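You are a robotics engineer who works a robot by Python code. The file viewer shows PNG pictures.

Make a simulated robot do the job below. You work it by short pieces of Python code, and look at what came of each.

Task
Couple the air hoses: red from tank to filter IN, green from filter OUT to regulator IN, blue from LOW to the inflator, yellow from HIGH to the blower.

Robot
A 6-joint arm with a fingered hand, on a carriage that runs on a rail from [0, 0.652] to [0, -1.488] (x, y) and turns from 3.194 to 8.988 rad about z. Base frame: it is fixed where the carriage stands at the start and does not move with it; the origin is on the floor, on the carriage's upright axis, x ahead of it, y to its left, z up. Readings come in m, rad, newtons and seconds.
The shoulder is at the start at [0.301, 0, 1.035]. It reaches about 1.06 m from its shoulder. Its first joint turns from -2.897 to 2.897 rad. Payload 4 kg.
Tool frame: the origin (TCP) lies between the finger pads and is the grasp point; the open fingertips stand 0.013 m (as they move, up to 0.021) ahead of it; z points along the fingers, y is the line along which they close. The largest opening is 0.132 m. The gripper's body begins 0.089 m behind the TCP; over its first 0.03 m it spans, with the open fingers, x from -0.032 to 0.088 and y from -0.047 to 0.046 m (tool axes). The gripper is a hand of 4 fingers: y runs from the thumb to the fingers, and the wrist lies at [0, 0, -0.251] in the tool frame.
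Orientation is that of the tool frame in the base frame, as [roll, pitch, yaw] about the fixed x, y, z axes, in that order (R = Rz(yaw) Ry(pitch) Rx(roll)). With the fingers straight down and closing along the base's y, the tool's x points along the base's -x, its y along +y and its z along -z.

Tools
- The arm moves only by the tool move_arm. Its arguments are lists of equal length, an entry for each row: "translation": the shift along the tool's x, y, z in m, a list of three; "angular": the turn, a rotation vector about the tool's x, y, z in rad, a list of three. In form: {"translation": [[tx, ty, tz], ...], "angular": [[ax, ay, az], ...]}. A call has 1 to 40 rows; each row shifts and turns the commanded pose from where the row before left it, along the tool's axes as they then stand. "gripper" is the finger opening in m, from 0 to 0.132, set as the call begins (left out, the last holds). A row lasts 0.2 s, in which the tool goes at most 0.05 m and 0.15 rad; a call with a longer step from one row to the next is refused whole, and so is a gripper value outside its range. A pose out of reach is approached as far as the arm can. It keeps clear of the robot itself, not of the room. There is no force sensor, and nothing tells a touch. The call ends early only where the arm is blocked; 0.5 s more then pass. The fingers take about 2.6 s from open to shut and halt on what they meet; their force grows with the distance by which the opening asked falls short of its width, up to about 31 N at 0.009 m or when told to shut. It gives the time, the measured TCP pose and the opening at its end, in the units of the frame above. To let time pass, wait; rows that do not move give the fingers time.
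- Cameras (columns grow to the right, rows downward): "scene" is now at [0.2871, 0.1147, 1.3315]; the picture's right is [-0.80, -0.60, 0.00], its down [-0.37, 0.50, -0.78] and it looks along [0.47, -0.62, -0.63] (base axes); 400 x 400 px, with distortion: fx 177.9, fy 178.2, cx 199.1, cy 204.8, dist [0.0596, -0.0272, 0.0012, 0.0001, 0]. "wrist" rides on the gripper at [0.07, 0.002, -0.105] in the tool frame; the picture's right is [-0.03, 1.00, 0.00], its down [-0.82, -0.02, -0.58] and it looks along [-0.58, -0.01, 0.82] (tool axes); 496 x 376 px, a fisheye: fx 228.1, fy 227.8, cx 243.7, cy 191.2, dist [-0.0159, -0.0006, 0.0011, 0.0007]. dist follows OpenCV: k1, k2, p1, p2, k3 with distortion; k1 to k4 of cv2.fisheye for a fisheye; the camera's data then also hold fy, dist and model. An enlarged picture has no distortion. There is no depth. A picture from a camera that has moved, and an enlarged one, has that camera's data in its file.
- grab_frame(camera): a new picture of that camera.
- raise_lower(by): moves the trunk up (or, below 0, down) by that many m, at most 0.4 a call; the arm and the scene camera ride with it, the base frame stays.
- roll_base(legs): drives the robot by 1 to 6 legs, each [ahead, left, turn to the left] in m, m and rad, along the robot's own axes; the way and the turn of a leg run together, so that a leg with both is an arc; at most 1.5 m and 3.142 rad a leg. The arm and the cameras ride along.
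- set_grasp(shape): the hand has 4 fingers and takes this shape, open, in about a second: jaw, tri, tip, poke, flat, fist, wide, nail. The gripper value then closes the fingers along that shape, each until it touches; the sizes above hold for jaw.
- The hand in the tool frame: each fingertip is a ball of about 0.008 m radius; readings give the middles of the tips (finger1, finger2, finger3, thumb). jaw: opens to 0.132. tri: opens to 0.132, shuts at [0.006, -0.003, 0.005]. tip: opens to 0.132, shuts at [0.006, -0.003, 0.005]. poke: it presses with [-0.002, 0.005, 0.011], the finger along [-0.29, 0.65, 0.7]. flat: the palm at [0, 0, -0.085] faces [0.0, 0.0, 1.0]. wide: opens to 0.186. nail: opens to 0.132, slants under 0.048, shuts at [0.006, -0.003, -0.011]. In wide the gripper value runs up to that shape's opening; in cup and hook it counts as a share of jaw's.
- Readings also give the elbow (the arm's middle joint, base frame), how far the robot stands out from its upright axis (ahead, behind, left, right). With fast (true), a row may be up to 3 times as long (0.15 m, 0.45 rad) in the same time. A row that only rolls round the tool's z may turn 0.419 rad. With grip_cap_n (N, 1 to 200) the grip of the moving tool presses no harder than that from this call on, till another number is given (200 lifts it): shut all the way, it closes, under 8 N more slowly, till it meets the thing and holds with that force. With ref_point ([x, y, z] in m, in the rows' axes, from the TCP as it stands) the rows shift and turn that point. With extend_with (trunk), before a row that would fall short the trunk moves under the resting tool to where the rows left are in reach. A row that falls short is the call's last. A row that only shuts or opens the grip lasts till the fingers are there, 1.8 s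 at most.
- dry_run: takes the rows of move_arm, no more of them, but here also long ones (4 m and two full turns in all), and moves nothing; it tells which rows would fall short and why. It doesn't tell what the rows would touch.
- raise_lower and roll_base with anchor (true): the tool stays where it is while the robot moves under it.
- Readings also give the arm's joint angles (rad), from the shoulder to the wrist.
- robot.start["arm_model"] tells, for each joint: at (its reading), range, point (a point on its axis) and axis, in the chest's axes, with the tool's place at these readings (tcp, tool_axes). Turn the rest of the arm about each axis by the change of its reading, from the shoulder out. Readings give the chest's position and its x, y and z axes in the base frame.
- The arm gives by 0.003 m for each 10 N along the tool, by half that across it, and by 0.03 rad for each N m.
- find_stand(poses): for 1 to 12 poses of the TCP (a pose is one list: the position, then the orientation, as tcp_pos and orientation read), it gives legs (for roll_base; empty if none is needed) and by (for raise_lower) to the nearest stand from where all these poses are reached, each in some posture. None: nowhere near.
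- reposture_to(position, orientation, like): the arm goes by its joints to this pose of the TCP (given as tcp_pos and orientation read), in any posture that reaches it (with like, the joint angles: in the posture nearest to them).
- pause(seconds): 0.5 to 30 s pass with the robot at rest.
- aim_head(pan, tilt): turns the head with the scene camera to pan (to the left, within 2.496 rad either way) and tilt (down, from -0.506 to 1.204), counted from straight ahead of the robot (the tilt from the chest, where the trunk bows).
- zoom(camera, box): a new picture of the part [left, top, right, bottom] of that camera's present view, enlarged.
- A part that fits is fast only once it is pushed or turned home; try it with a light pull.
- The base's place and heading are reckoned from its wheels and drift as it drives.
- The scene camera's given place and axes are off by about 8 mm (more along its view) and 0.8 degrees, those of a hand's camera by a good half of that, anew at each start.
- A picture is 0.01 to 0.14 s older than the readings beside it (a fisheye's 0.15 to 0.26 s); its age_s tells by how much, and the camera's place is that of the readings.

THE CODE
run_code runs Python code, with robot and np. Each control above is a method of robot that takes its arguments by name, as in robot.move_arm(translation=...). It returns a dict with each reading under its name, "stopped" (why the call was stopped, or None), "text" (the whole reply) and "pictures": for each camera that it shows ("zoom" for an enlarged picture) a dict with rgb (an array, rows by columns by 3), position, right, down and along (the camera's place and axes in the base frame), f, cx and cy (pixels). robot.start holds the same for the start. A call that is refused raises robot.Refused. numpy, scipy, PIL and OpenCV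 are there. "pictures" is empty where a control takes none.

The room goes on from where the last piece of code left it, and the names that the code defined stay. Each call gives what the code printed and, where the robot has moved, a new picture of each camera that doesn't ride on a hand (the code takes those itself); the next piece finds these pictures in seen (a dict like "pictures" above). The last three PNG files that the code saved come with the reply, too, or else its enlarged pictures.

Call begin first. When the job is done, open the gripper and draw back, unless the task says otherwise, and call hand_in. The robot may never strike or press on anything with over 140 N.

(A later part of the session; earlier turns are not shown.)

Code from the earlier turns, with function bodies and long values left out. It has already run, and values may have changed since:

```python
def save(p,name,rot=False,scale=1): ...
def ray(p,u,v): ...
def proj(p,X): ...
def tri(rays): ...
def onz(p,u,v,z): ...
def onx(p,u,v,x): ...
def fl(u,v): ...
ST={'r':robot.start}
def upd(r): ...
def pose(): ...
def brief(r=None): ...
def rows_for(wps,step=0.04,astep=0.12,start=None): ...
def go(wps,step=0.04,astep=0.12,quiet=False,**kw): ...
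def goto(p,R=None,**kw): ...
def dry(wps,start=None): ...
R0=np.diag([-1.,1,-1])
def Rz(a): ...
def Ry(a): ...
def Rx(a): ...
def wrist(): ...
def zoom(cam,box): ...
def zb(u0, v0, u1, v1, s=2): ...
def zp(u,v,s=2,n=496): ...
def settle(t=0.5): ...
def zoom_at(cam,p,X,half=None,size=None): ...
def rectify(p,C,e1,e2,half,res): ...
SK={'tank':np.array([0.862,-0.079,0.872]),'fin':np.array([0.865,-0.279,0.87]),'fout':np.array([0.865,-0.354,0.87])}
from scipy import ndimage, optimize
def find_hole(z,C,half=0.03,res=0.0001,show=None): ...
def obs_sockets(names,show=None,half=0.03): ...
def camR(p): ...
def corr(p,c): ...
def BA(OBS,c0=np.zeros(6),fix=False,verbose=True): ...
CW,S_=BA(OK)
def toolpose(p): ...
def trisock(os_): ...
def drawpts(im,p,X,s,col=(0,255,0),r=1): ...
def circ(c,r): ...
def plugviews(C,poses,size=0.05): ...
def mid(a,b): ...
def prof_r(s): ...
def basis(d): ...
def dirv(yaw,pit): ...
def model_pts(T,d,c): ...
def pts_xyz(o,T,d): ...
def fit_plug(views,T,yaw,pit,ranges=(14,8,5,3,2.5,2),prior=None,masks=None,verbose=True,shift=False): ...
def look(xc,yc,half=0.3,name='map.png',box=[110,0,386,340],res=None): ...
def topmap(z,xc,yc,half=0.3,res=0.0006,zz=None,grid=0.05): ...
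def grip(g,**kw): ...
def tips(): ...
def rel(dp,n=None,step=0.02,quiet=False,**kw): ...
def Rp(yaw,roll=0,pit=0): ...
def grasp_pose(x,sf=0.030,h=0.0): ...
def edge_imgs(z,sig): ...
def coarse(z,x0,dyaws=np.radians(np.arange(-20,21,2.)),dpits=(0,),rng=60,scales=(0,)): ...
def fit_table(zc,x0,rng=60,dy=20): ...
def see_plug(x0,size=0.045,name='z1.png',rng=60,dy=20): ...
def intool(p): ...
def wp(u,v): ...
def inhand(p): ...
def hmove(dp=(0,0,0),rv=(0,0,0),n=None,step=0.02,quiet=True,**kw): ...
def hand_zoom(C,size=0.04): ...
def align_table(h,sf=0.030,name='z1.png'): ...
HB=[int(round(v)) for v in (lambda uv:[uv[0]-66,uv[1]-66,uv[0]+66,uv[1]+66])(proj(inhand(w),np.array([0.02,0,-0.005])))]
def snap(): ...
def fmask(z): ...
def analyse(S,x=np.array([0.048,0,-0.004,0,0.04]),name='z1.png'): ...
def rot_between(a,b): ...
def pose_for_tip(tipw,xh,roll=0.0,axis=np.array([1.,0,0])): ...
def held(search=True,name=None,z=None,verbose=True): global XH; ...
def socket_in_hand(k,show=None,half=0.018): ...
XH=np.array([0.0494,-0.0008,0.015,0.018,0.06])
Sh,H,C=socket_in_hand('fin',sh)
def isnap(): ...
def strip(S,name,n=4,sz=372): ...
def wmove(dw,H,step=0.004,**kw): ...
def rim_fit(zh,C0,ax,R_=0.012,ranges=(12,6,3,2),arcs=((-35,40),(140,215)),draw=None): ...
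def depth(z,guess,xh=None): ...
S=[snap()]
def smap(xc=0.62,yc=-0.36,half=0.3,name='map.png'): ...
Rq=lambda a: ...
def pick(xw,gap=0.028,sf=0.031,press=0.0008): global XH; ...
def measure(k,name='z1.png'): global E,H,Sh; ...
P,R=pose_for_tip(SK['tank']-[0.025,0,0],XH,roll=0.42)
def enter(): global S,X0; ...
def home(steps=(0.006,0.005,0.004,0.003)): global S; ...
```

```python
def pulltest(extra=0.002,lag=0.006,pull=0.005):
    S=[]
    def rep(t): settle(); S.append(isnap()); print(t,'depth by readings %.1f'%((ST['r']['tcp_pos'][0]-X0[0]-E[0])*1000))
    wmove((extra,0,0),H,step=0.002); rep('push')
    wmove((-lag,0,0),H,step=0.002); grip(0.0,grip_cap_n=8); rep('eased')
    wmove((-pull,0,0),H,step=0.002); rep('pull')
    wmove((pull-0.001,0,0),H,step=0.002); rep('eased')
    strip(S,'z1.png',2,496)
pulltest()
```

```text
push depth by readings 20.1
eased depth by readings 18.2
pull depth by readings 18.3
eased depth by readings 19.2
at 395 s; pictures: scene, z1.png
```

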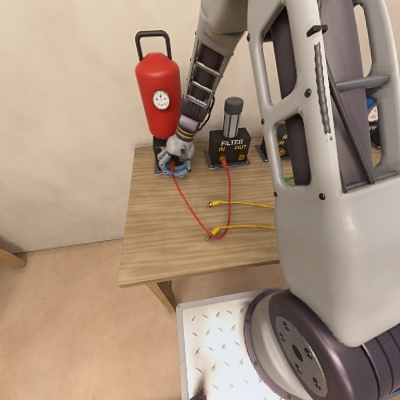

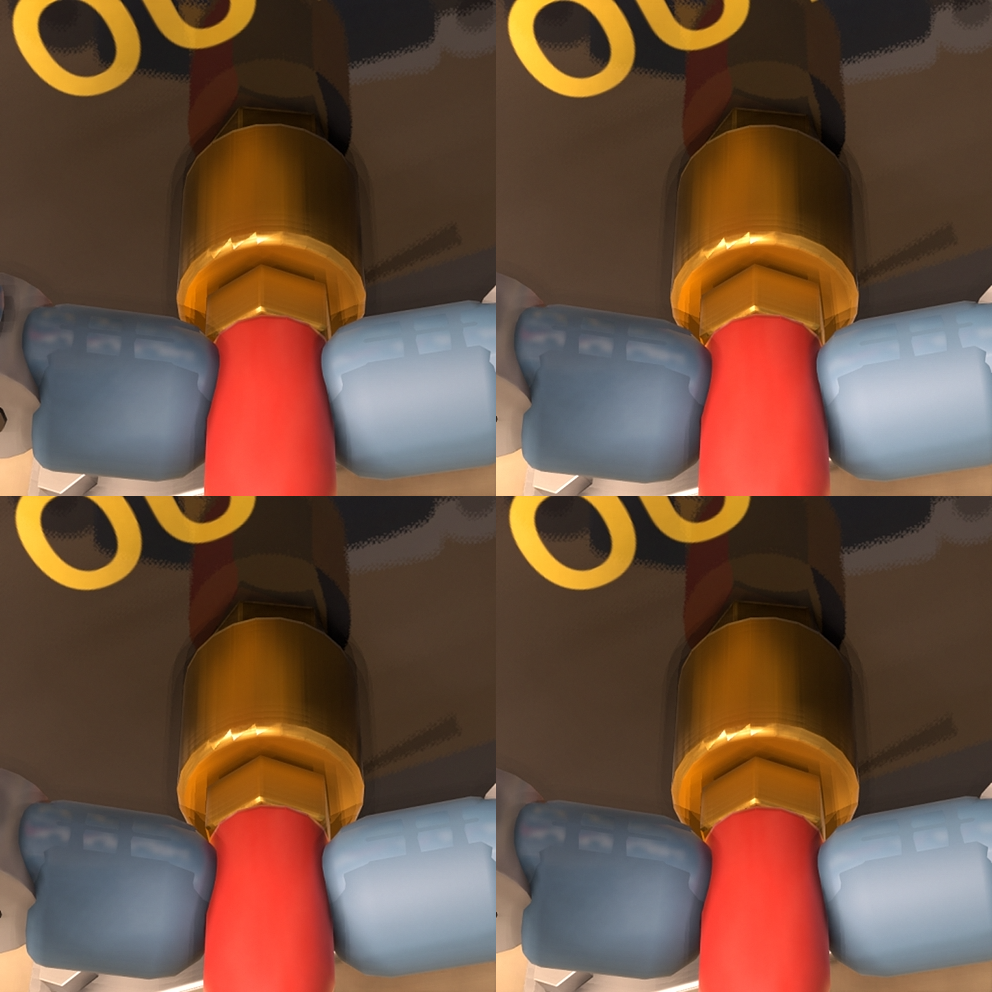

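```python
def release(k):
    grip(0.034); settle(); print(ST['r']['tcp_pos'])
    hmove((-0.012,0,0.04),step=0.01)
    goto((0.76,SK[k][1],0.93),R0); settle()
    w=wrist(); z=zoom_at('wrist',corr(w,CW),SK[k]-[0.015,0,0],half=40); save(z,'z1.png',True)
release('tank')
goto((0.66,-0.40,1.05),R0,gripper=0.132)
goto((0.62,-0.52,1.12),R0)
z=look(0.68,-0.55,0.33)
```

```text
[0.8343, -0.0729, 0.8607]
t 399.6 pos [0.7587, -0.0775, 0.9298] ori [-3.138, -0.001, -3.14] gap 0.0341 q [-0.408, 0.396, 0.0, 1.934, -0.003, 0.815, -1.155] stopped None
t 402.5 pos [0.6584, -0.402, 1.0501] ori [3.133, 0.002, -3.139] gap 0.1317 q [0.342, -0.01, 0.0, 2.119, 0.007, 1.035, -1.913] stopped None
t 403.8 pos [0.6217, -0.5184, 1.1215] ori [-3.141, 0.002, -3.138] gap 0.1317 q [0.648, -0.017, 0.0, 1.925, 0.002, 1.232, -2.218] stopped None
at 404 s; pictures: scene, z1.png, map.png
```

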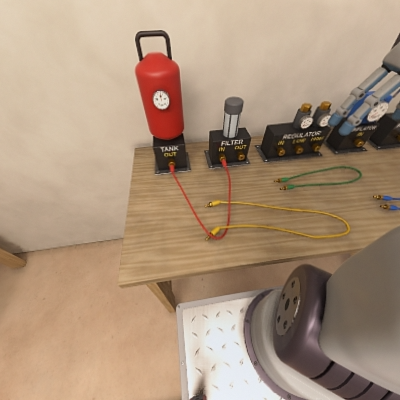

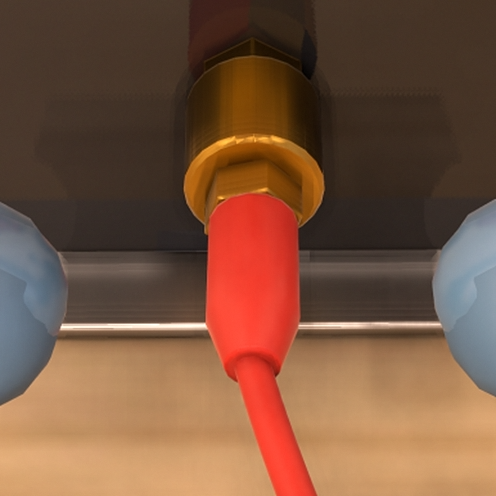

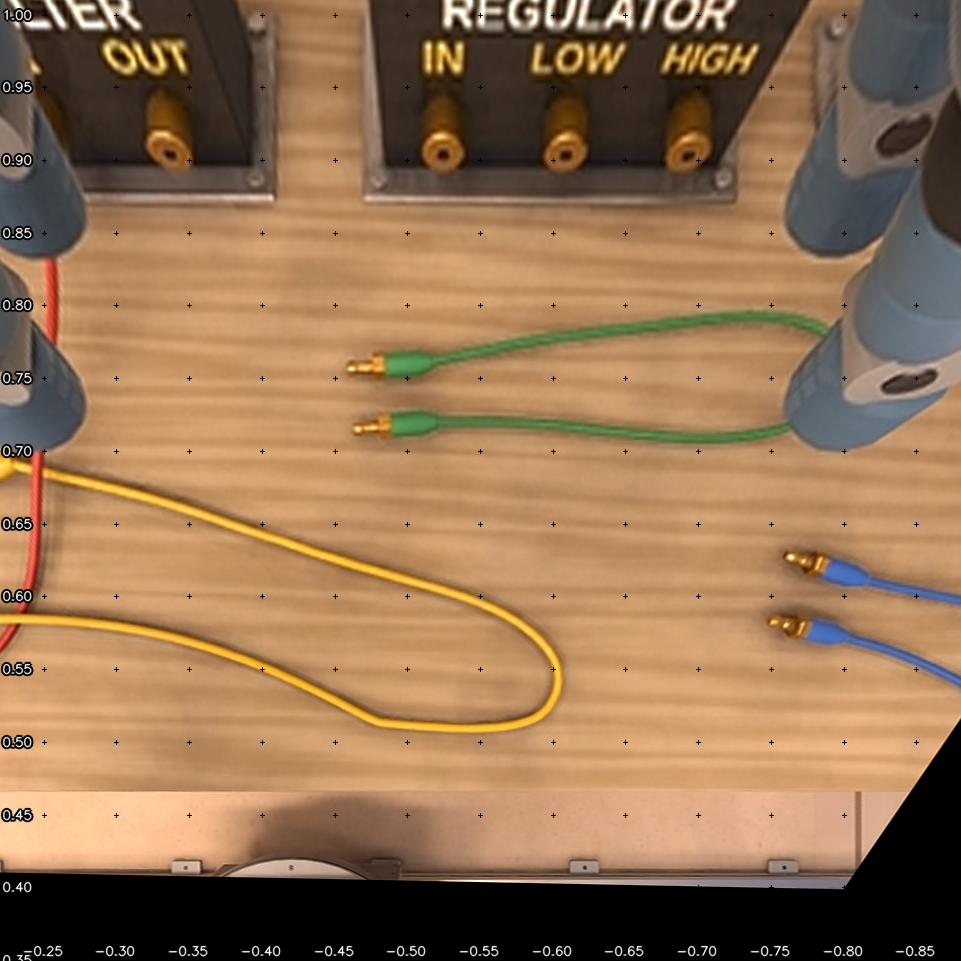

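```python
r=upd(robot.roll_base(legs=[[0,-0.43,0]])); print(r['robot x, y, heading'],r['tcp_pos'])
upd(robot.set_grasp(shape='jaw'))
xg2=np.array([0.715,-0.463,0.831,np.radians(93),0.04])
P,R=grasp_pose(xg2,h=0.05)
wps=[((0.70,-0.52,1.0),Rq(20)),(P+[0,0,0.04],R),(P,R)]
dry(wps)
go(wps,gripper=0.024)
xg2,z,w=see_plug(xg2,rng=70); save(w,'w.png',True,1)
```

```text
[0.0003, -0.706, 0.004] [0.6227, -0.9435, 1.1217]
every row is in reach
fingertips at the last pose, as now bent (base frame): [[0.644, -0.534, 0.88], [0.643, -0.498, 0.88], [0.79, -0.49, 0.88], [0.792, -0.527, 0.881]]
t 413.1 pos [0.7165, -0.512, 0.8838] ori [3.141, -0.001, -1.522] gap 0.0243 q [-0.428, 0.394, 0.0, 2.098, 0.0, 0.649, -2.759] stopped None
coarse [ 0.7162 -0.4643  0.8315  1.693   0.04  ] 7.172680471843718
tip [ 0.7168 -0.4643  0.8312] yaw,pit deg [96.31  2.  ] sd mm [0.03 0.11 0.15] [0.04 0.2 ] n [102] mad px 0.25 shift [-0. -0.]
at 414 s; pictures: scene, z1.png, w.png
```

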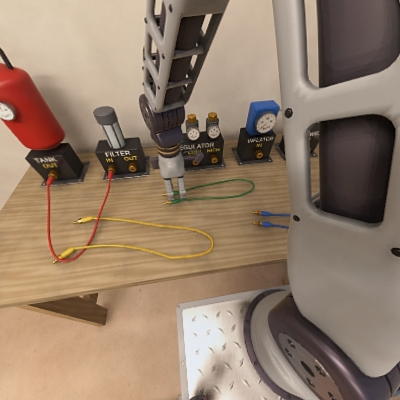

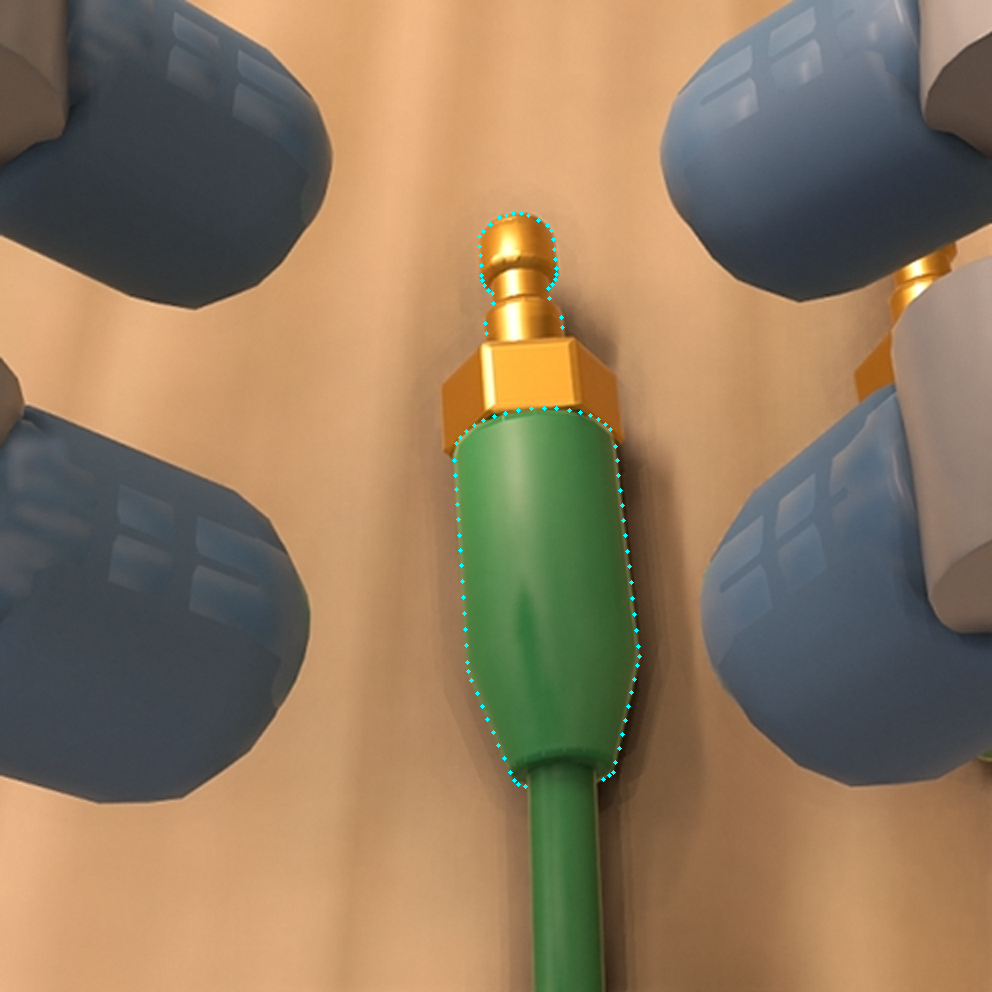

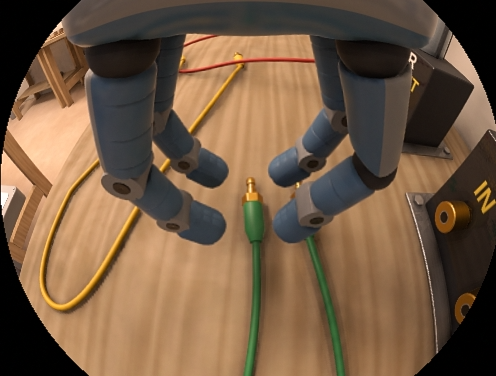

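```python
def slide(xw,dP,dyaw=0.0):
    P,R=grasp_pose(xw,h=0.025)
    goto(P,R,gripper=0.024,quiet=True)
    x,Pe=align_table(0.025); print(Pe)
    dz=x[2]-0.037*np.sin(x[4])+0.005
    if abs(ST['r']['tcp_pos'][2]+dz-0.8352)>0.003: print('height doubtful'); dz=0.8352-ST['r']['tcp_pos'][2]
    hmove((Pe[0],Pe[1],0),(0,0,x[3])); hmove((0,0,dz),step=0.008,quiet=False)
    grip(0.0,grip_cap_n=6); settle(0.5)
    p,R=pose()
    goto([p[0]+dP[0],p[1]+dP[1],0.837],Rp(xw[3]+dyaw),step=0.01,astep=0.06)
    settle(); grip(0.028); settle()
    hmove((0,0,0.05))
slide(xg2,(-0.047,0.004),np.radians(3))
xg1=np.array([0.757,-0.459,0.831,np.radians(95),0.04])
P,R=grasp_pose(xg1,h=0.07); goto(P-[0.02,0,0],R)
upd(robot.set_grasp(shape='nail')); grip(0.028); settle()
P,R=grasp_pose(xg1,h=0.045); goto(P,R)
xg1,z,w=see_plug(xg1,rng=90); save(w,'w.png',True,2)
```

```text
tip [ 0.0481  0.0004 -0.0297] yaw,pit deg [-0.32  1.87] sd mm [0.1  0.03 0.12] [0.04 0.16] n [102] mad px 0.25 shift [-0. -0.]
[ 0.0001  0.0006 -0.0297]
t 416.3 pos [0.7222, -0.5118, 0.8342] ori [3.141, 0.0, -1.459] gap 0.0243 q [-0.426, 0.497, 0.0, 2.108, 0.0, 0.538, -2.822] stopped None
t 419.9 pos [0.6757, -0.508, 0.8387] ori [-3.137, -0.001, -1.413] gap 0.0009 q [-0.48, 0.429, 0.0, 2.231, -0.005, 0.478, -2.808] stopped None
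t 423.7 pos [0.7389, -0.5064, 0.9041] ori [3.136, 0.0, -1.483] gap 0.0273 q [-0.419, 0.403, 0.0, 2.011, 0.005, 0.733, -2.806] stopped None
t 428.1 pos [0.7628, -0.5059, 0.8811] ori [3.136, -0.002, -1.483] gap 0.0292 q [-0.401, 0.48, 0.0, 1.962, 0.003, 0.705, -2.824] stopped None
coarse [ 0.7558 -0.4557  0.8315  1.693   0.04  ] 6.035974042484376
tip [ 0.7558 -0.4544  0.8301] yaw,pit deg [97.11  2.08] sd mm [0.03 0.11 0.15] [0.04 0.2 ] n [102] mad px 0.24 shift [-0. -0.]
at 429 s; pictures: scene, z1.png, w.png
```

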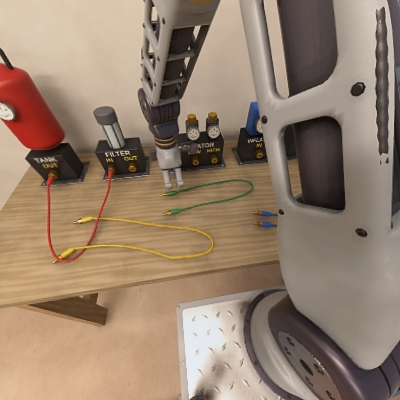

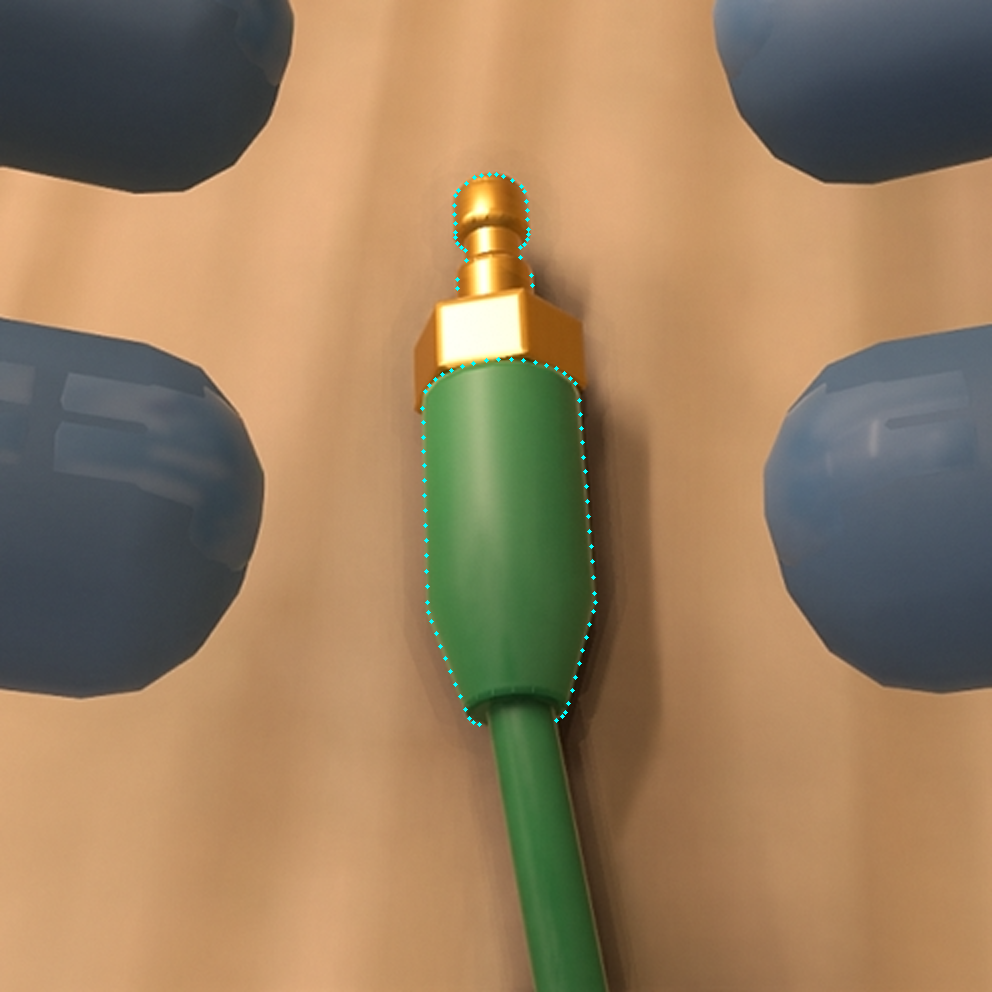

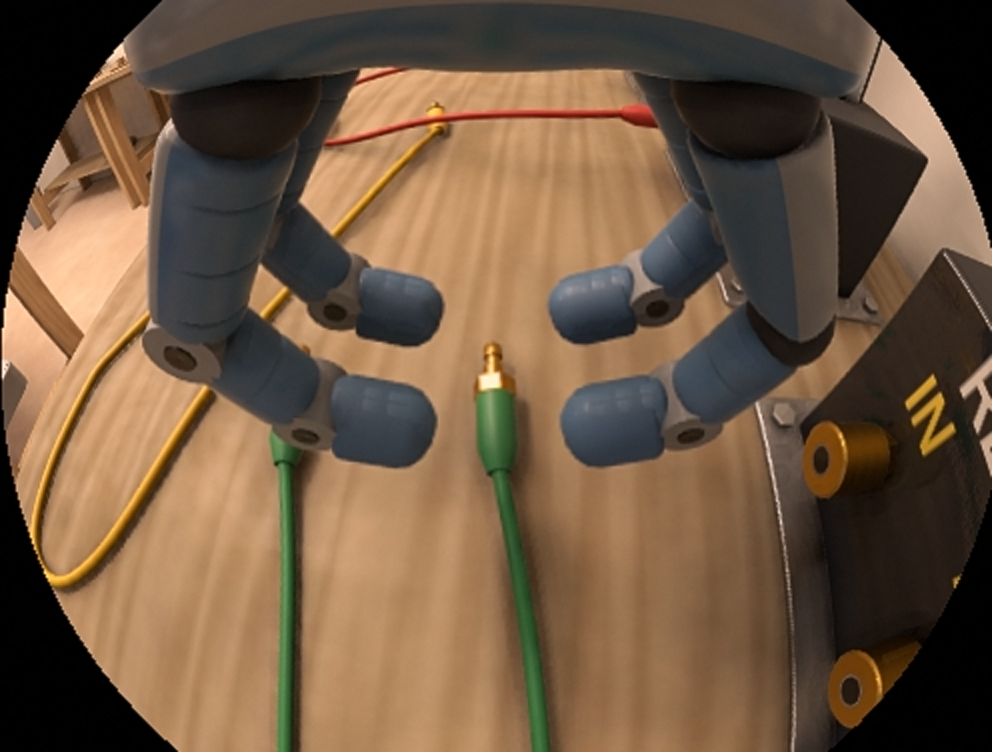

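```python
pick(xg1)
```

```text
tip [ 0.0474 -0.0009 -0.0131] yaw,pit deg [0.03 1.92] sd mm [0.11 0.03 0.11] [0.04 0.17] n [95] mad px 0.27 shift [-0. -0.]
offset [-0.0016 -0.0009 -0.0131] z at front pair -0.01413515690717518 tcp [0.7618, -0.5027, 0.8441]
t 431.4 pos [0.7625, -0.5052, 0.817] ori [-3.138, 0.004, -1.449] gap 0.0289 q [-0.403, 0.586, 0.0, 1.995, 0.005, 0.553, -2.861] stopped None
t 431.9 tip [50.9427 -0.5858 13.3647] yaw/pit [0.1 1.6] at front pair s,y,z [33.  -0.6 12.4] gaps f/r [27.6 27.2] z [-11.5 -11.5 -10.3  -9.7] tcpz 0.8169
t 433.6 tip [50.6655 -0.5935 15.2188] yaw/pit [-0.   4.6] at front pair s,y,z [32.8 -0.6 12.6] gaps f/r [12.5  2.5] z [-11.4 -10.8 -11.5 -11.1] tcpz 0.8167
t 435.0 tip [50.696   0.0789 16.0475] yaw/pit [0.7 4.4] at front pair s,y,z [32.8 -0.3 13.5] gaps f/r [11.4  1.9] z [-10.  -10.8 -10.8 -10.5] tcpz 0.8321
t 436.3 tip [50.5491 -0.5138 18.0323] yaw/pit [0.7 5.6] at front pair s,y,z [32.7 -0.9 14.8] gaps f/r [8.5 0.9] z [-10.6 -12.1 -12.  -10.9] tcpz 0.8321
tip [ 0.0483 -0.0007  0.0133] yaw,pit deg [ 0.78 -6.15] sd mm [0.19 0.05 0.14] [0.07 0.16] n [57] mad px 0.45 shift [0. 0.]
at 436 s; pictures: scene, z1.png
```

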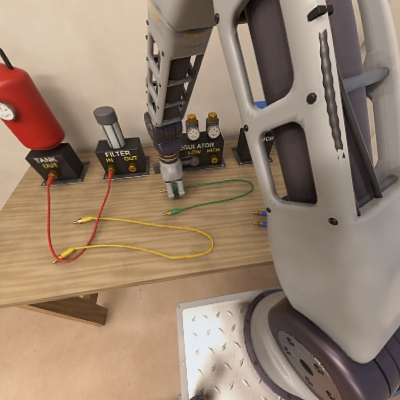

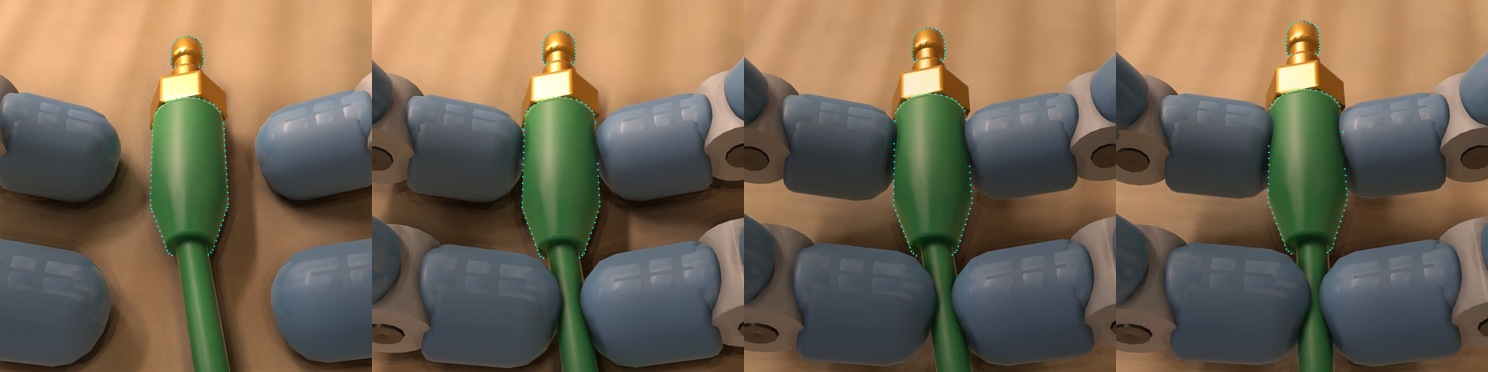

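```python
def fit_score(zh,x,mask):
    J=edge_imgs(zh,0.7); d=dirv(x[3],x[4]); o=model_pts(x[:3],d,zh['position']); X,tg=pts_xyz(o,x[:3],d)
    uv=proj(zh,X); t2=proj(zh,X+tg*1e-4)-uv; t2/=np.linalg.norm(t2,axis=1)[:,None]; nx,ny=-t2[:,1],t2[:,0]
    g=[ndimage.map_coordinates(a,[uv[:,1],uv[:,0]],order=1) for a in J]
    s=np.sqrt(np.maximum(0,nx*nx*g[0]+2*nx*ny*g[1]+ny*ny*g[2]))
    m=~mask[np.clip(uv[:,1].astype(int),0,495),np.clip(uv[:,0].astype(int),0,495)]
    return s[m].mean()
def held(search=True,name=None,z=None,verbose=True):
    global XH
    z=z or zoom('wrist',HB); zh=inhand(z); m=fmask(z); c=[]
    starts=[XH.copy()]
    if search:
        for dz in (0,0.002):
            x0=np.array([0.049,-0.001,0.0148+dz,0,0.06])
            starts.append(coarse(zh,x0,rng=30,dyaws=np.radians(np.arange(-4,5,2.)),dpits=np.radians([-3,0,3]))[0])
    for x in starts:
        x,ims=fit_plug([zh],x[:3],x[3],x[4],ranges=(5,4,3,2.5,2),masks=[m],verbose=False)
        c.append((fit_score(zh,x,m),x,ims))
    c.sort(key=lambda a:-a[0]); sc,x,ims=c[0]
    if verbose: print('held tip mm',x[:3]*1000,'yaw/pit',np.degrees(x[3:]).round(2),'scores',[round(a[0],2) for a in c])
    if name: save(ims[0],name,True)
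    XH=x; return x
XH=np.array([0.0505,-0.0005,0.018,0.012,0.098])
held()
hmove((0,0,0.03),step=0.008)
SK['rin']=np.array([0.867,-0.522,0.87])
P,R=pose_for_tip(SK['rin']-[0.025,0,0],XH)
go([((0.76,-0.47,0.90),Rq(70)),((0.765,-0.48,0.91),Rq(35))],step=0.015,astep=0.06); settle()
held(name='z1.png')
```

```text
held tip mm [50.5643 -0.5125 18.0473] yaw/pit [0.73 5.67] scores [np.float64(7.42), np.float64(7.42), np.float64(7.42)]
t 441.7 pos [0.7655, -0.4805, 0.9091] ori [3.139, 0.006, -2.534] gap 0.0047 q [-0.442, 0.454, 0.0, 1.904, 0.005, 0.78, -1.737] stopped None
held tip mm [50.7717 -0.4496 18.2232] yaw/pit [0.81 6.12] scores [np.float64(7.69), np.float64(7.69), np.float64(7.69)]
at 442 s; pictures: scene, z1.png
```

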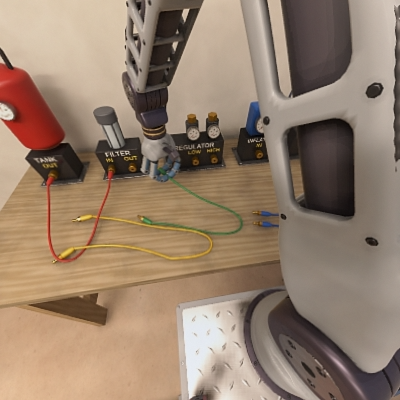

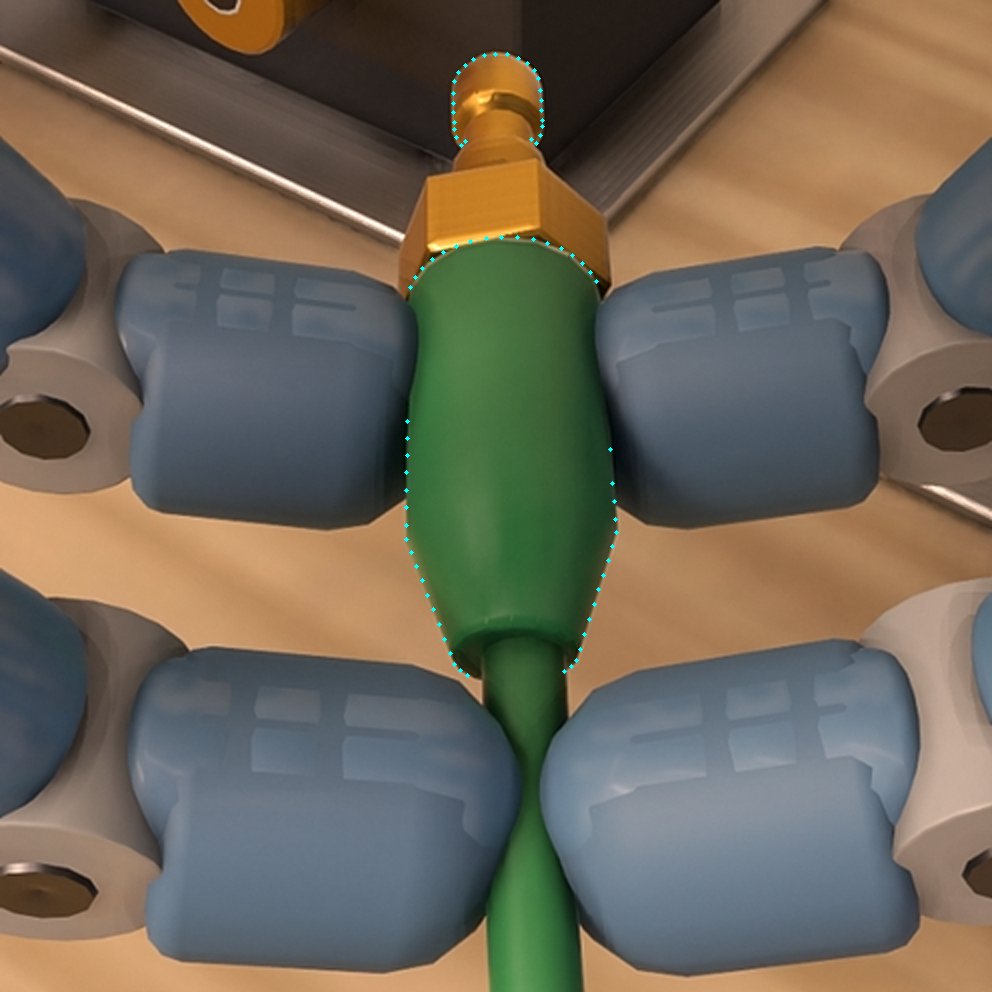

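```python
P,R=pose_for_tip(SK['rin']-[0.025,0,0],XH)
go([((0.78,-0.505,0.89),Rq(12)),(P-[0.005,0,0],R),(P,R)],step=0.015,astep=0.06)
measure('rin'); save(wrist(),'w.png',True,2)
```

```text
t 445.4 pos [0.7899, -0.5209, 0.8585] ori [-3.141, -0.111, 3.132] gap 0.0048 q [-0.337, 0.595, 0.0, 1.826, 0.051, 0.827, -1.257] stopped None
held tip mm [51.0037 -0.5337 18.6192] yaw/pit [0.39 7.3 ] scores [np.float64(7.41), np.float64(7.41), np.float64(7.41)]
rin world by size [ 0.8676 -0.5231  0.8712] rms 0.063 | tool [ 0.7902 -0.5205  0.8579] hand rot deg [-0.04  6.41 -0.38]
bore - tip (world axes) mm [24.6588 -1.756   0.5091] plug dir [0.9999 0.0001 0.0156]
at 446 s; pictures: scene, z1.png, w.png
```

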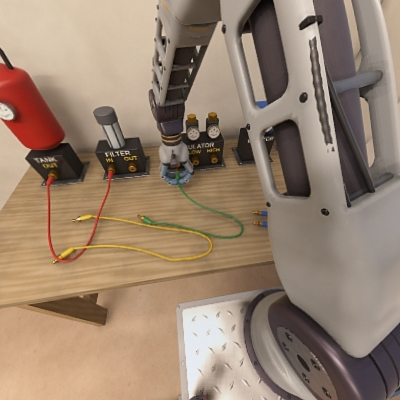

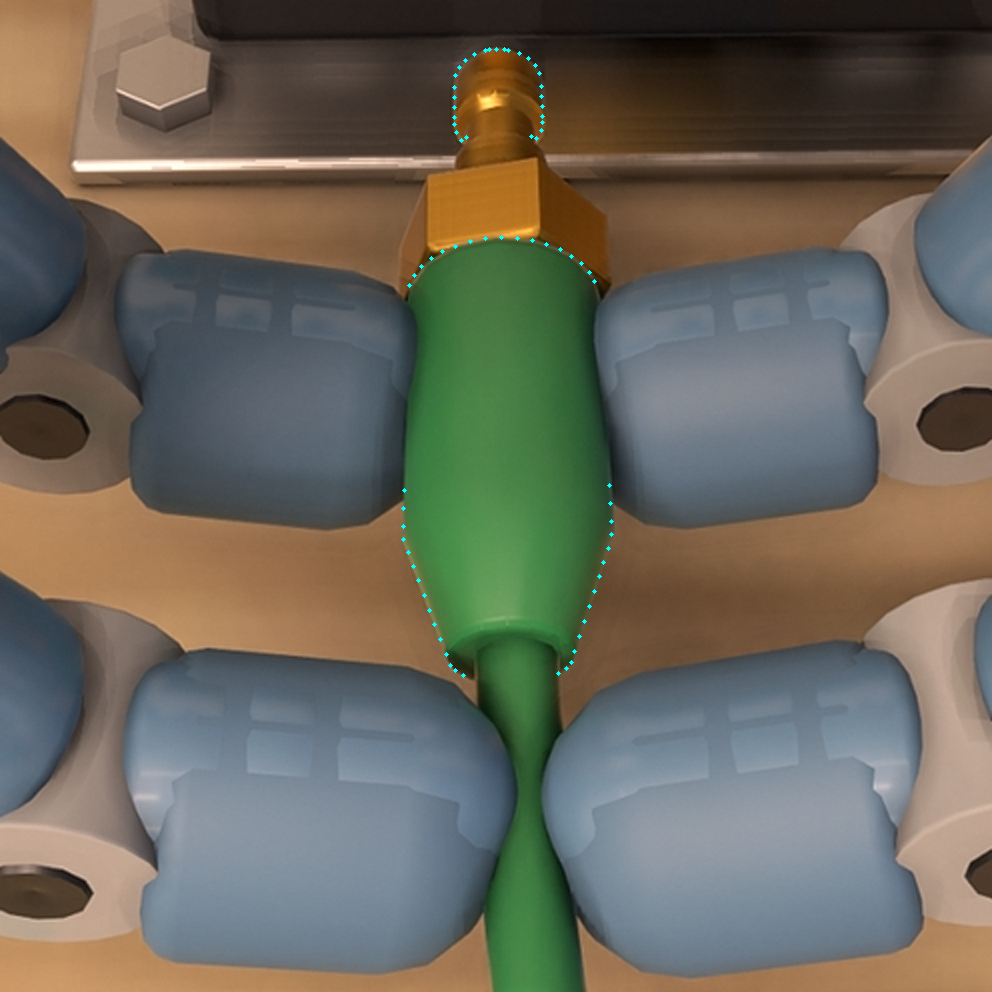

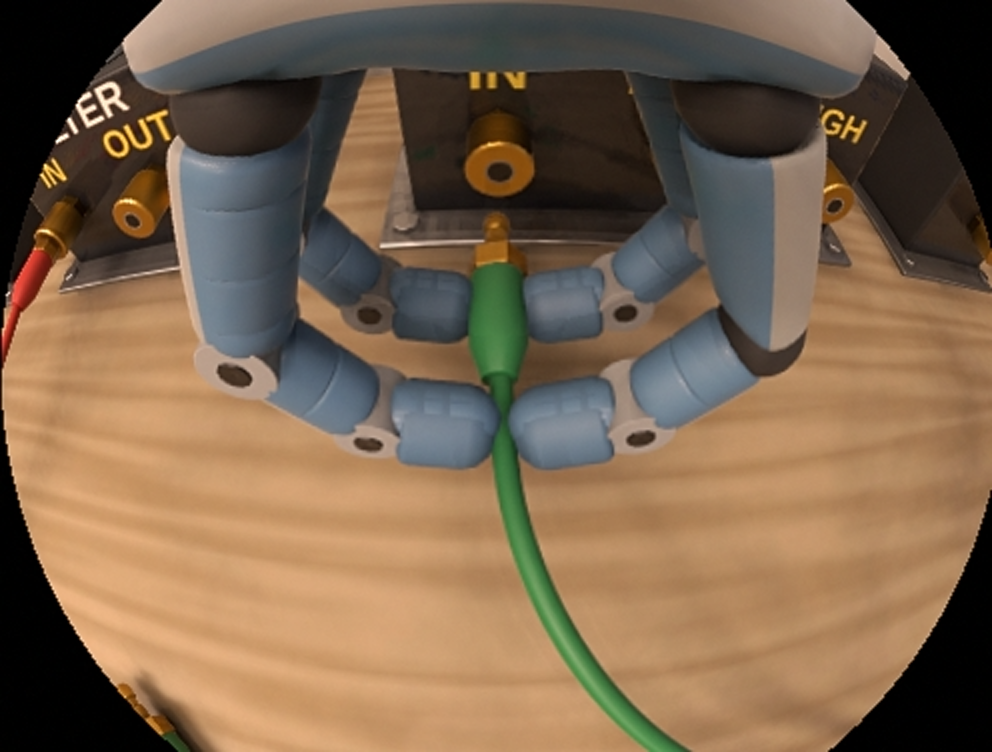

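```python
enter()
```

```text
[ 0.0201 -0.0012  0.0003]
[ 0.0237 -0.0009 -0.0013]
[ 0.0276 -0.0021 -0.001 ]
[ 0.0305 -0.002   0.0001]
at 451 s; pictures: scene, z1.png
```

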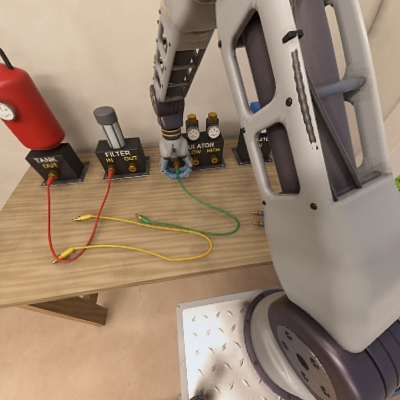

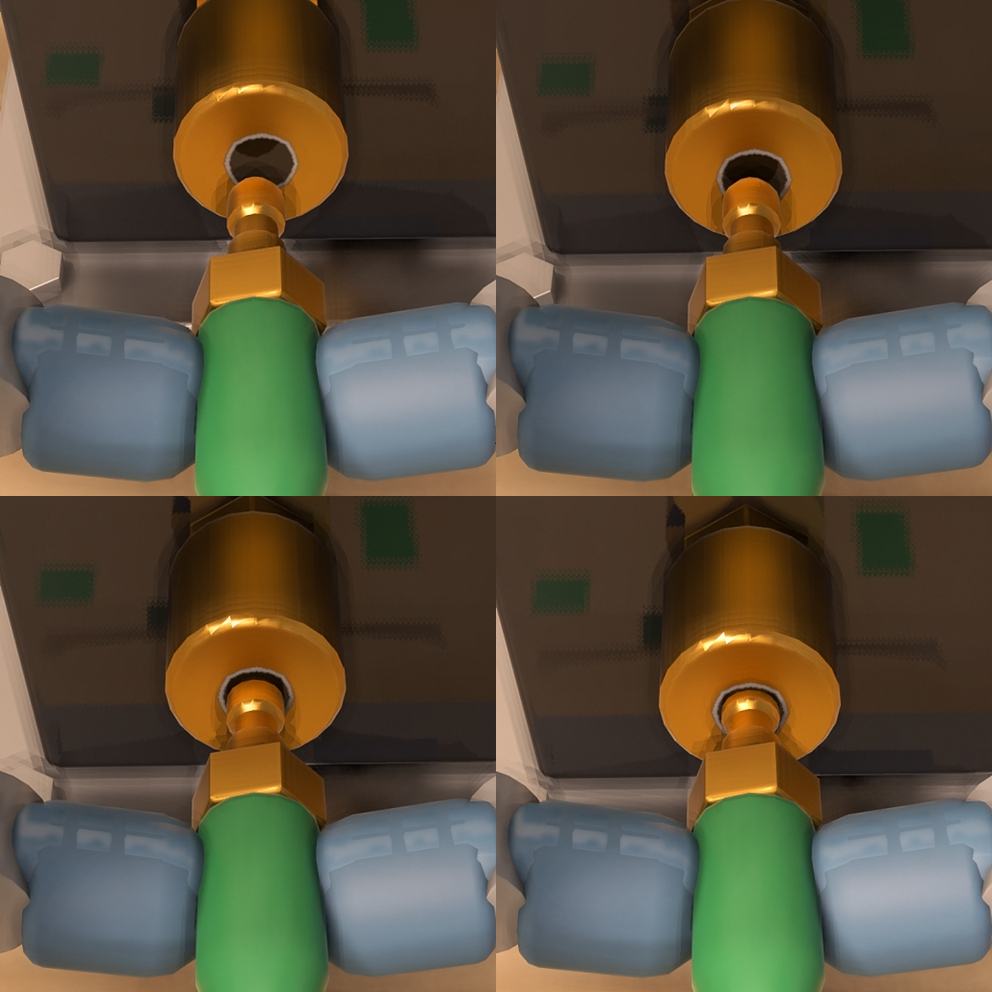

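```python
home()
```

```text
[ 0.0349 -0.0015 -0.001 ] depth by readings 10.2
[ 0.0392 -0.0007  0.0004] depth by readings 14.5
[ 0.0405 -0.0017 -0.0014] depth by readings 15.8
[ 0.0438 -0.0024 -0.0013] depth by readings 19.1
at 456 s; pictures: scene, z1.png
```

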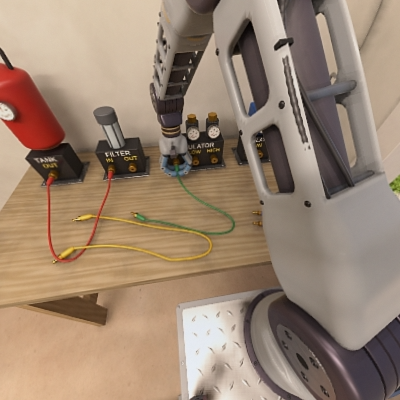

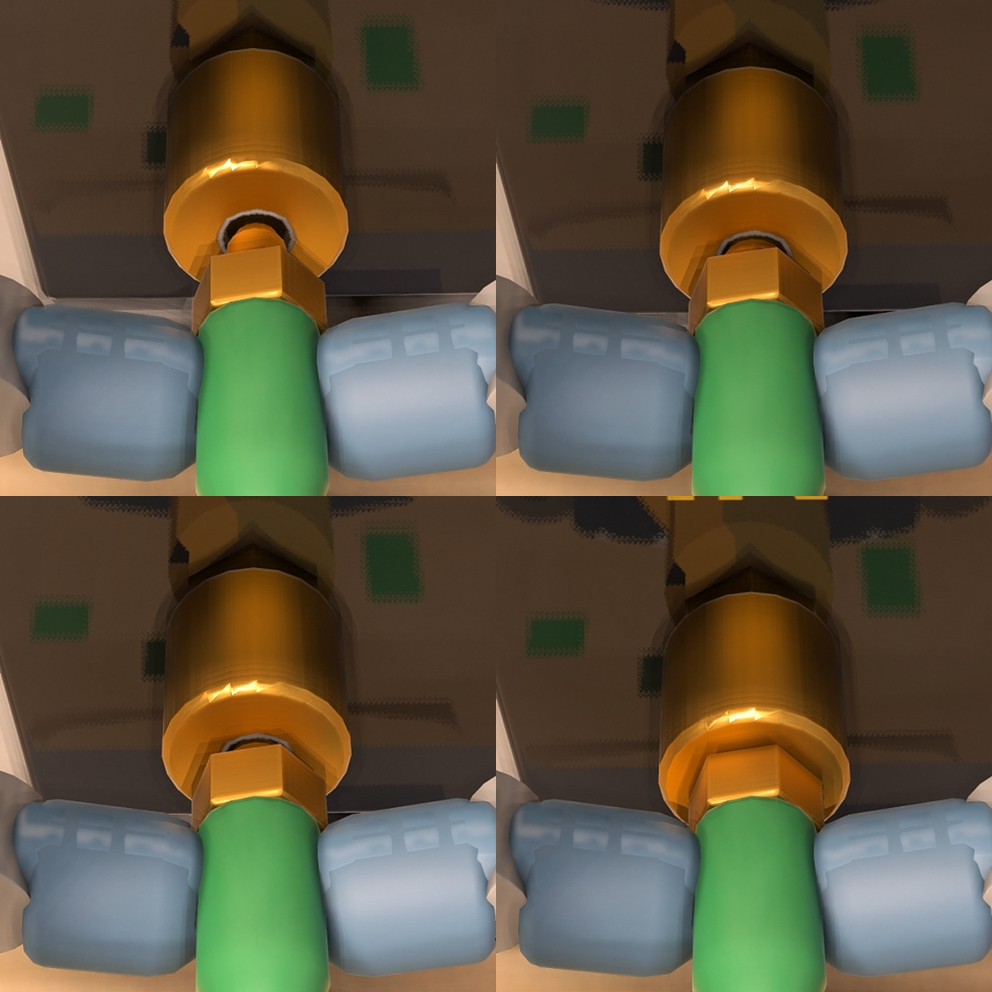

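```python
pulltest(lag=0.007)
```

```text
push depth by readings 19.4
eased depth by readings 18.7
pull depth by readings 17.5
eased depth by readings 18.7
at 462 s; pictures: scene, z1.png
```

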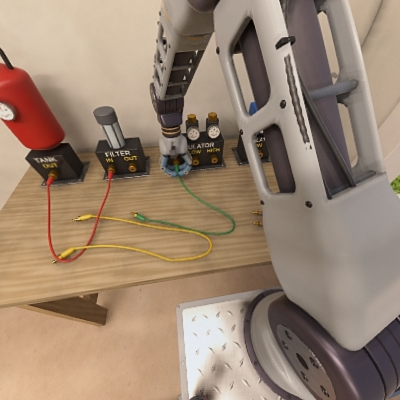

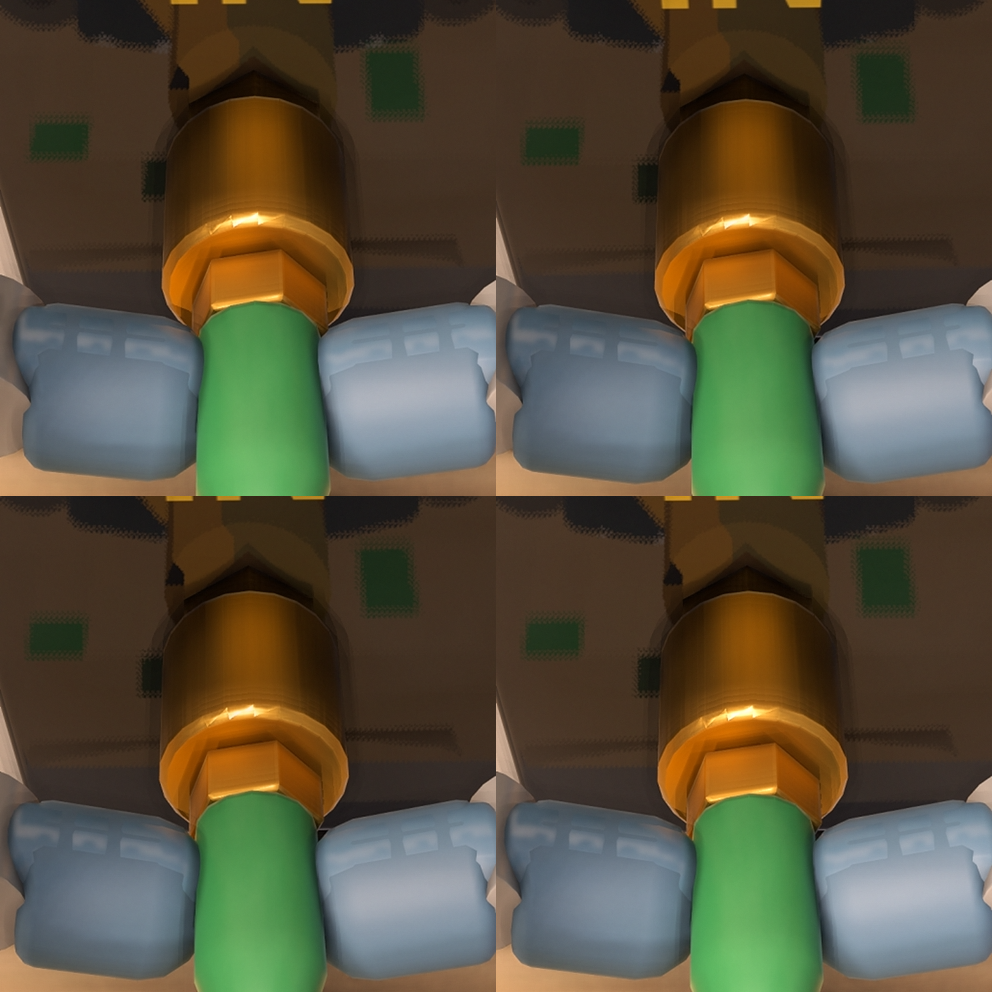

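```python
def release(k):
    grip(0.034); settle(); print(ST['r']['tcp_pos'])
    hmove((-0.016,0,0.04),step=0.01)
    goto((0.76,SK[k][1],0.93),R0); settle()
    w=wrist(); z=zoom_at('wrist',corr(w,CW),SK[k]-[0.015,0,0],half=40); save(z,'z1.png',True)
release('rin')
goto((0.66,-0.46,1.03),R0,gripper=0.132)
goto((0.62,-0.46,1.05),R0)
z=look(0.66,-0.46,0.24)
```

```text
[0.8333, -0.5231, 0.8594]
t 466.4 pos [0.7596, -0.5226, 0.9297] ori [-3.141, 0.006, -3.136] gap 0.0342 q [-0.375, 0.38, 0.0, 1.96, -0.003, 0.796, -1.194] stopped None
t 468.1 pos [0.6589, -0.4586, 1.0293] ori [-3.141, 0.001, 3.138] gap 0.0894 q [-0.597, 0.134, 0.0, 2.007, -0.003, 0.998, -0.963] stopped None
t 469.0 pos [0.6205, -0.4582, 1.0528] ori [-3.141, -0.006, -3.135] gap 0.1321 q [-0.648, 0.045, 0.0, 2.053, 0.005, 1.049, -0.925] stopped None
at 470 s; pictures: scene, z1.png, map.png
```

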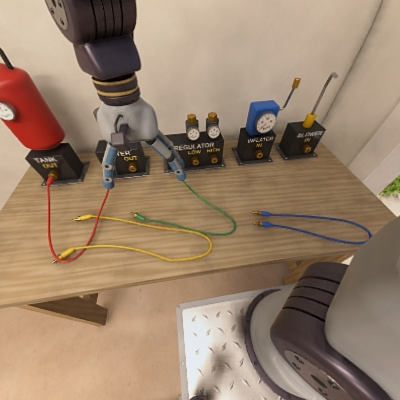

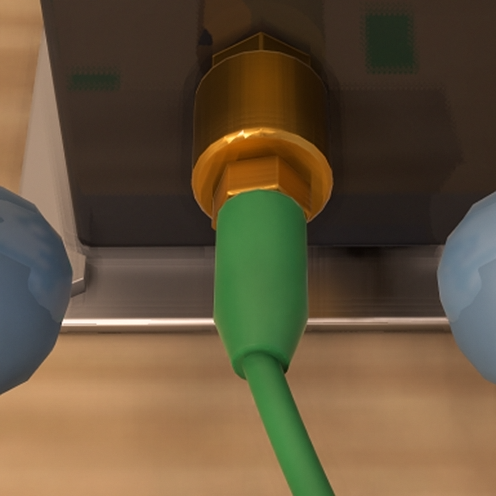

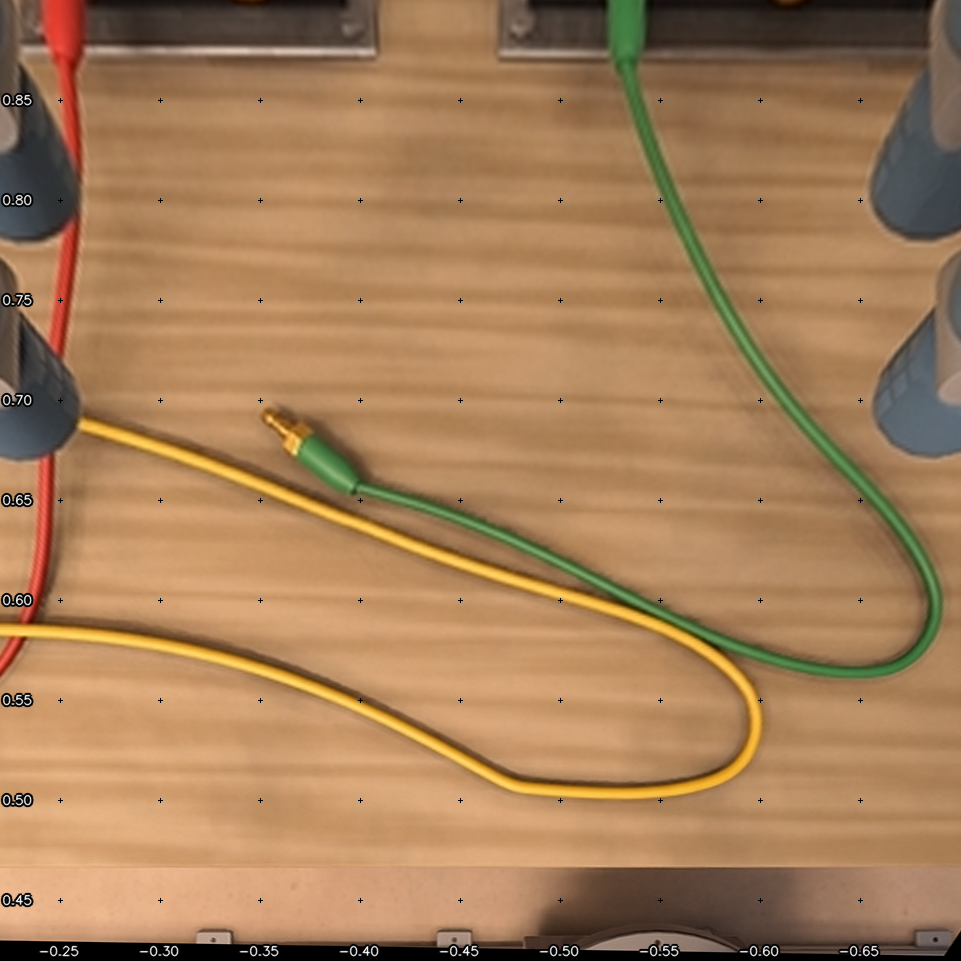

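```python
upd(robot.set_grasp(shape='jaw'))
xg2=np.array([0.693,-0.352,0.831,np.radians(50),0.04])
P,R=grasp_pose(xg2,h=0.05)
go([(P+[0,0,0.05],R),(P,R)],gripper=0.03)
xg2,z,w=see_plug(xg2,rng=70)
P,R=grasp_pose(xg2,sf=-0.026,h=0.025)
goto(P,R,gripper=0.016); settle(1)
z=look(0.68,-0.37,0.06,box=[170,130,320,320])
save(wrist(),'w.png',True,1)
```

```text
t 472.9 pos [0.6643, -0.3931, 0.883] ori [-3.136, -0.005, -2.269] gap 0.0303 q [-0.709, 0.433, 0.0, 2.03, -0.01, 0.682, -1.723] stopped None
coarse [ 0.6927 -0.3556  0.8315  0.9076  0.04  ] 6.871175596712225
tip [ 0.6931 -0.356   0.8312] yaw,pit deg [51.18  2.28] sd mm [0.08 0.09 0.17] [0.04 0.18] n [100] mad px 0.23 shift [-0. -0.]
t 474.3 pos [0.6973, -0.3482, 0.8639] ori [3.138, 0.001, -2.25] gap 0.019 q [-0.724, 0.559, 0.0, 1.874, 0.005, 0.707, -1.737] stopped None
at 476 s; pictures: scene, z1.png, map.png, w.png
```

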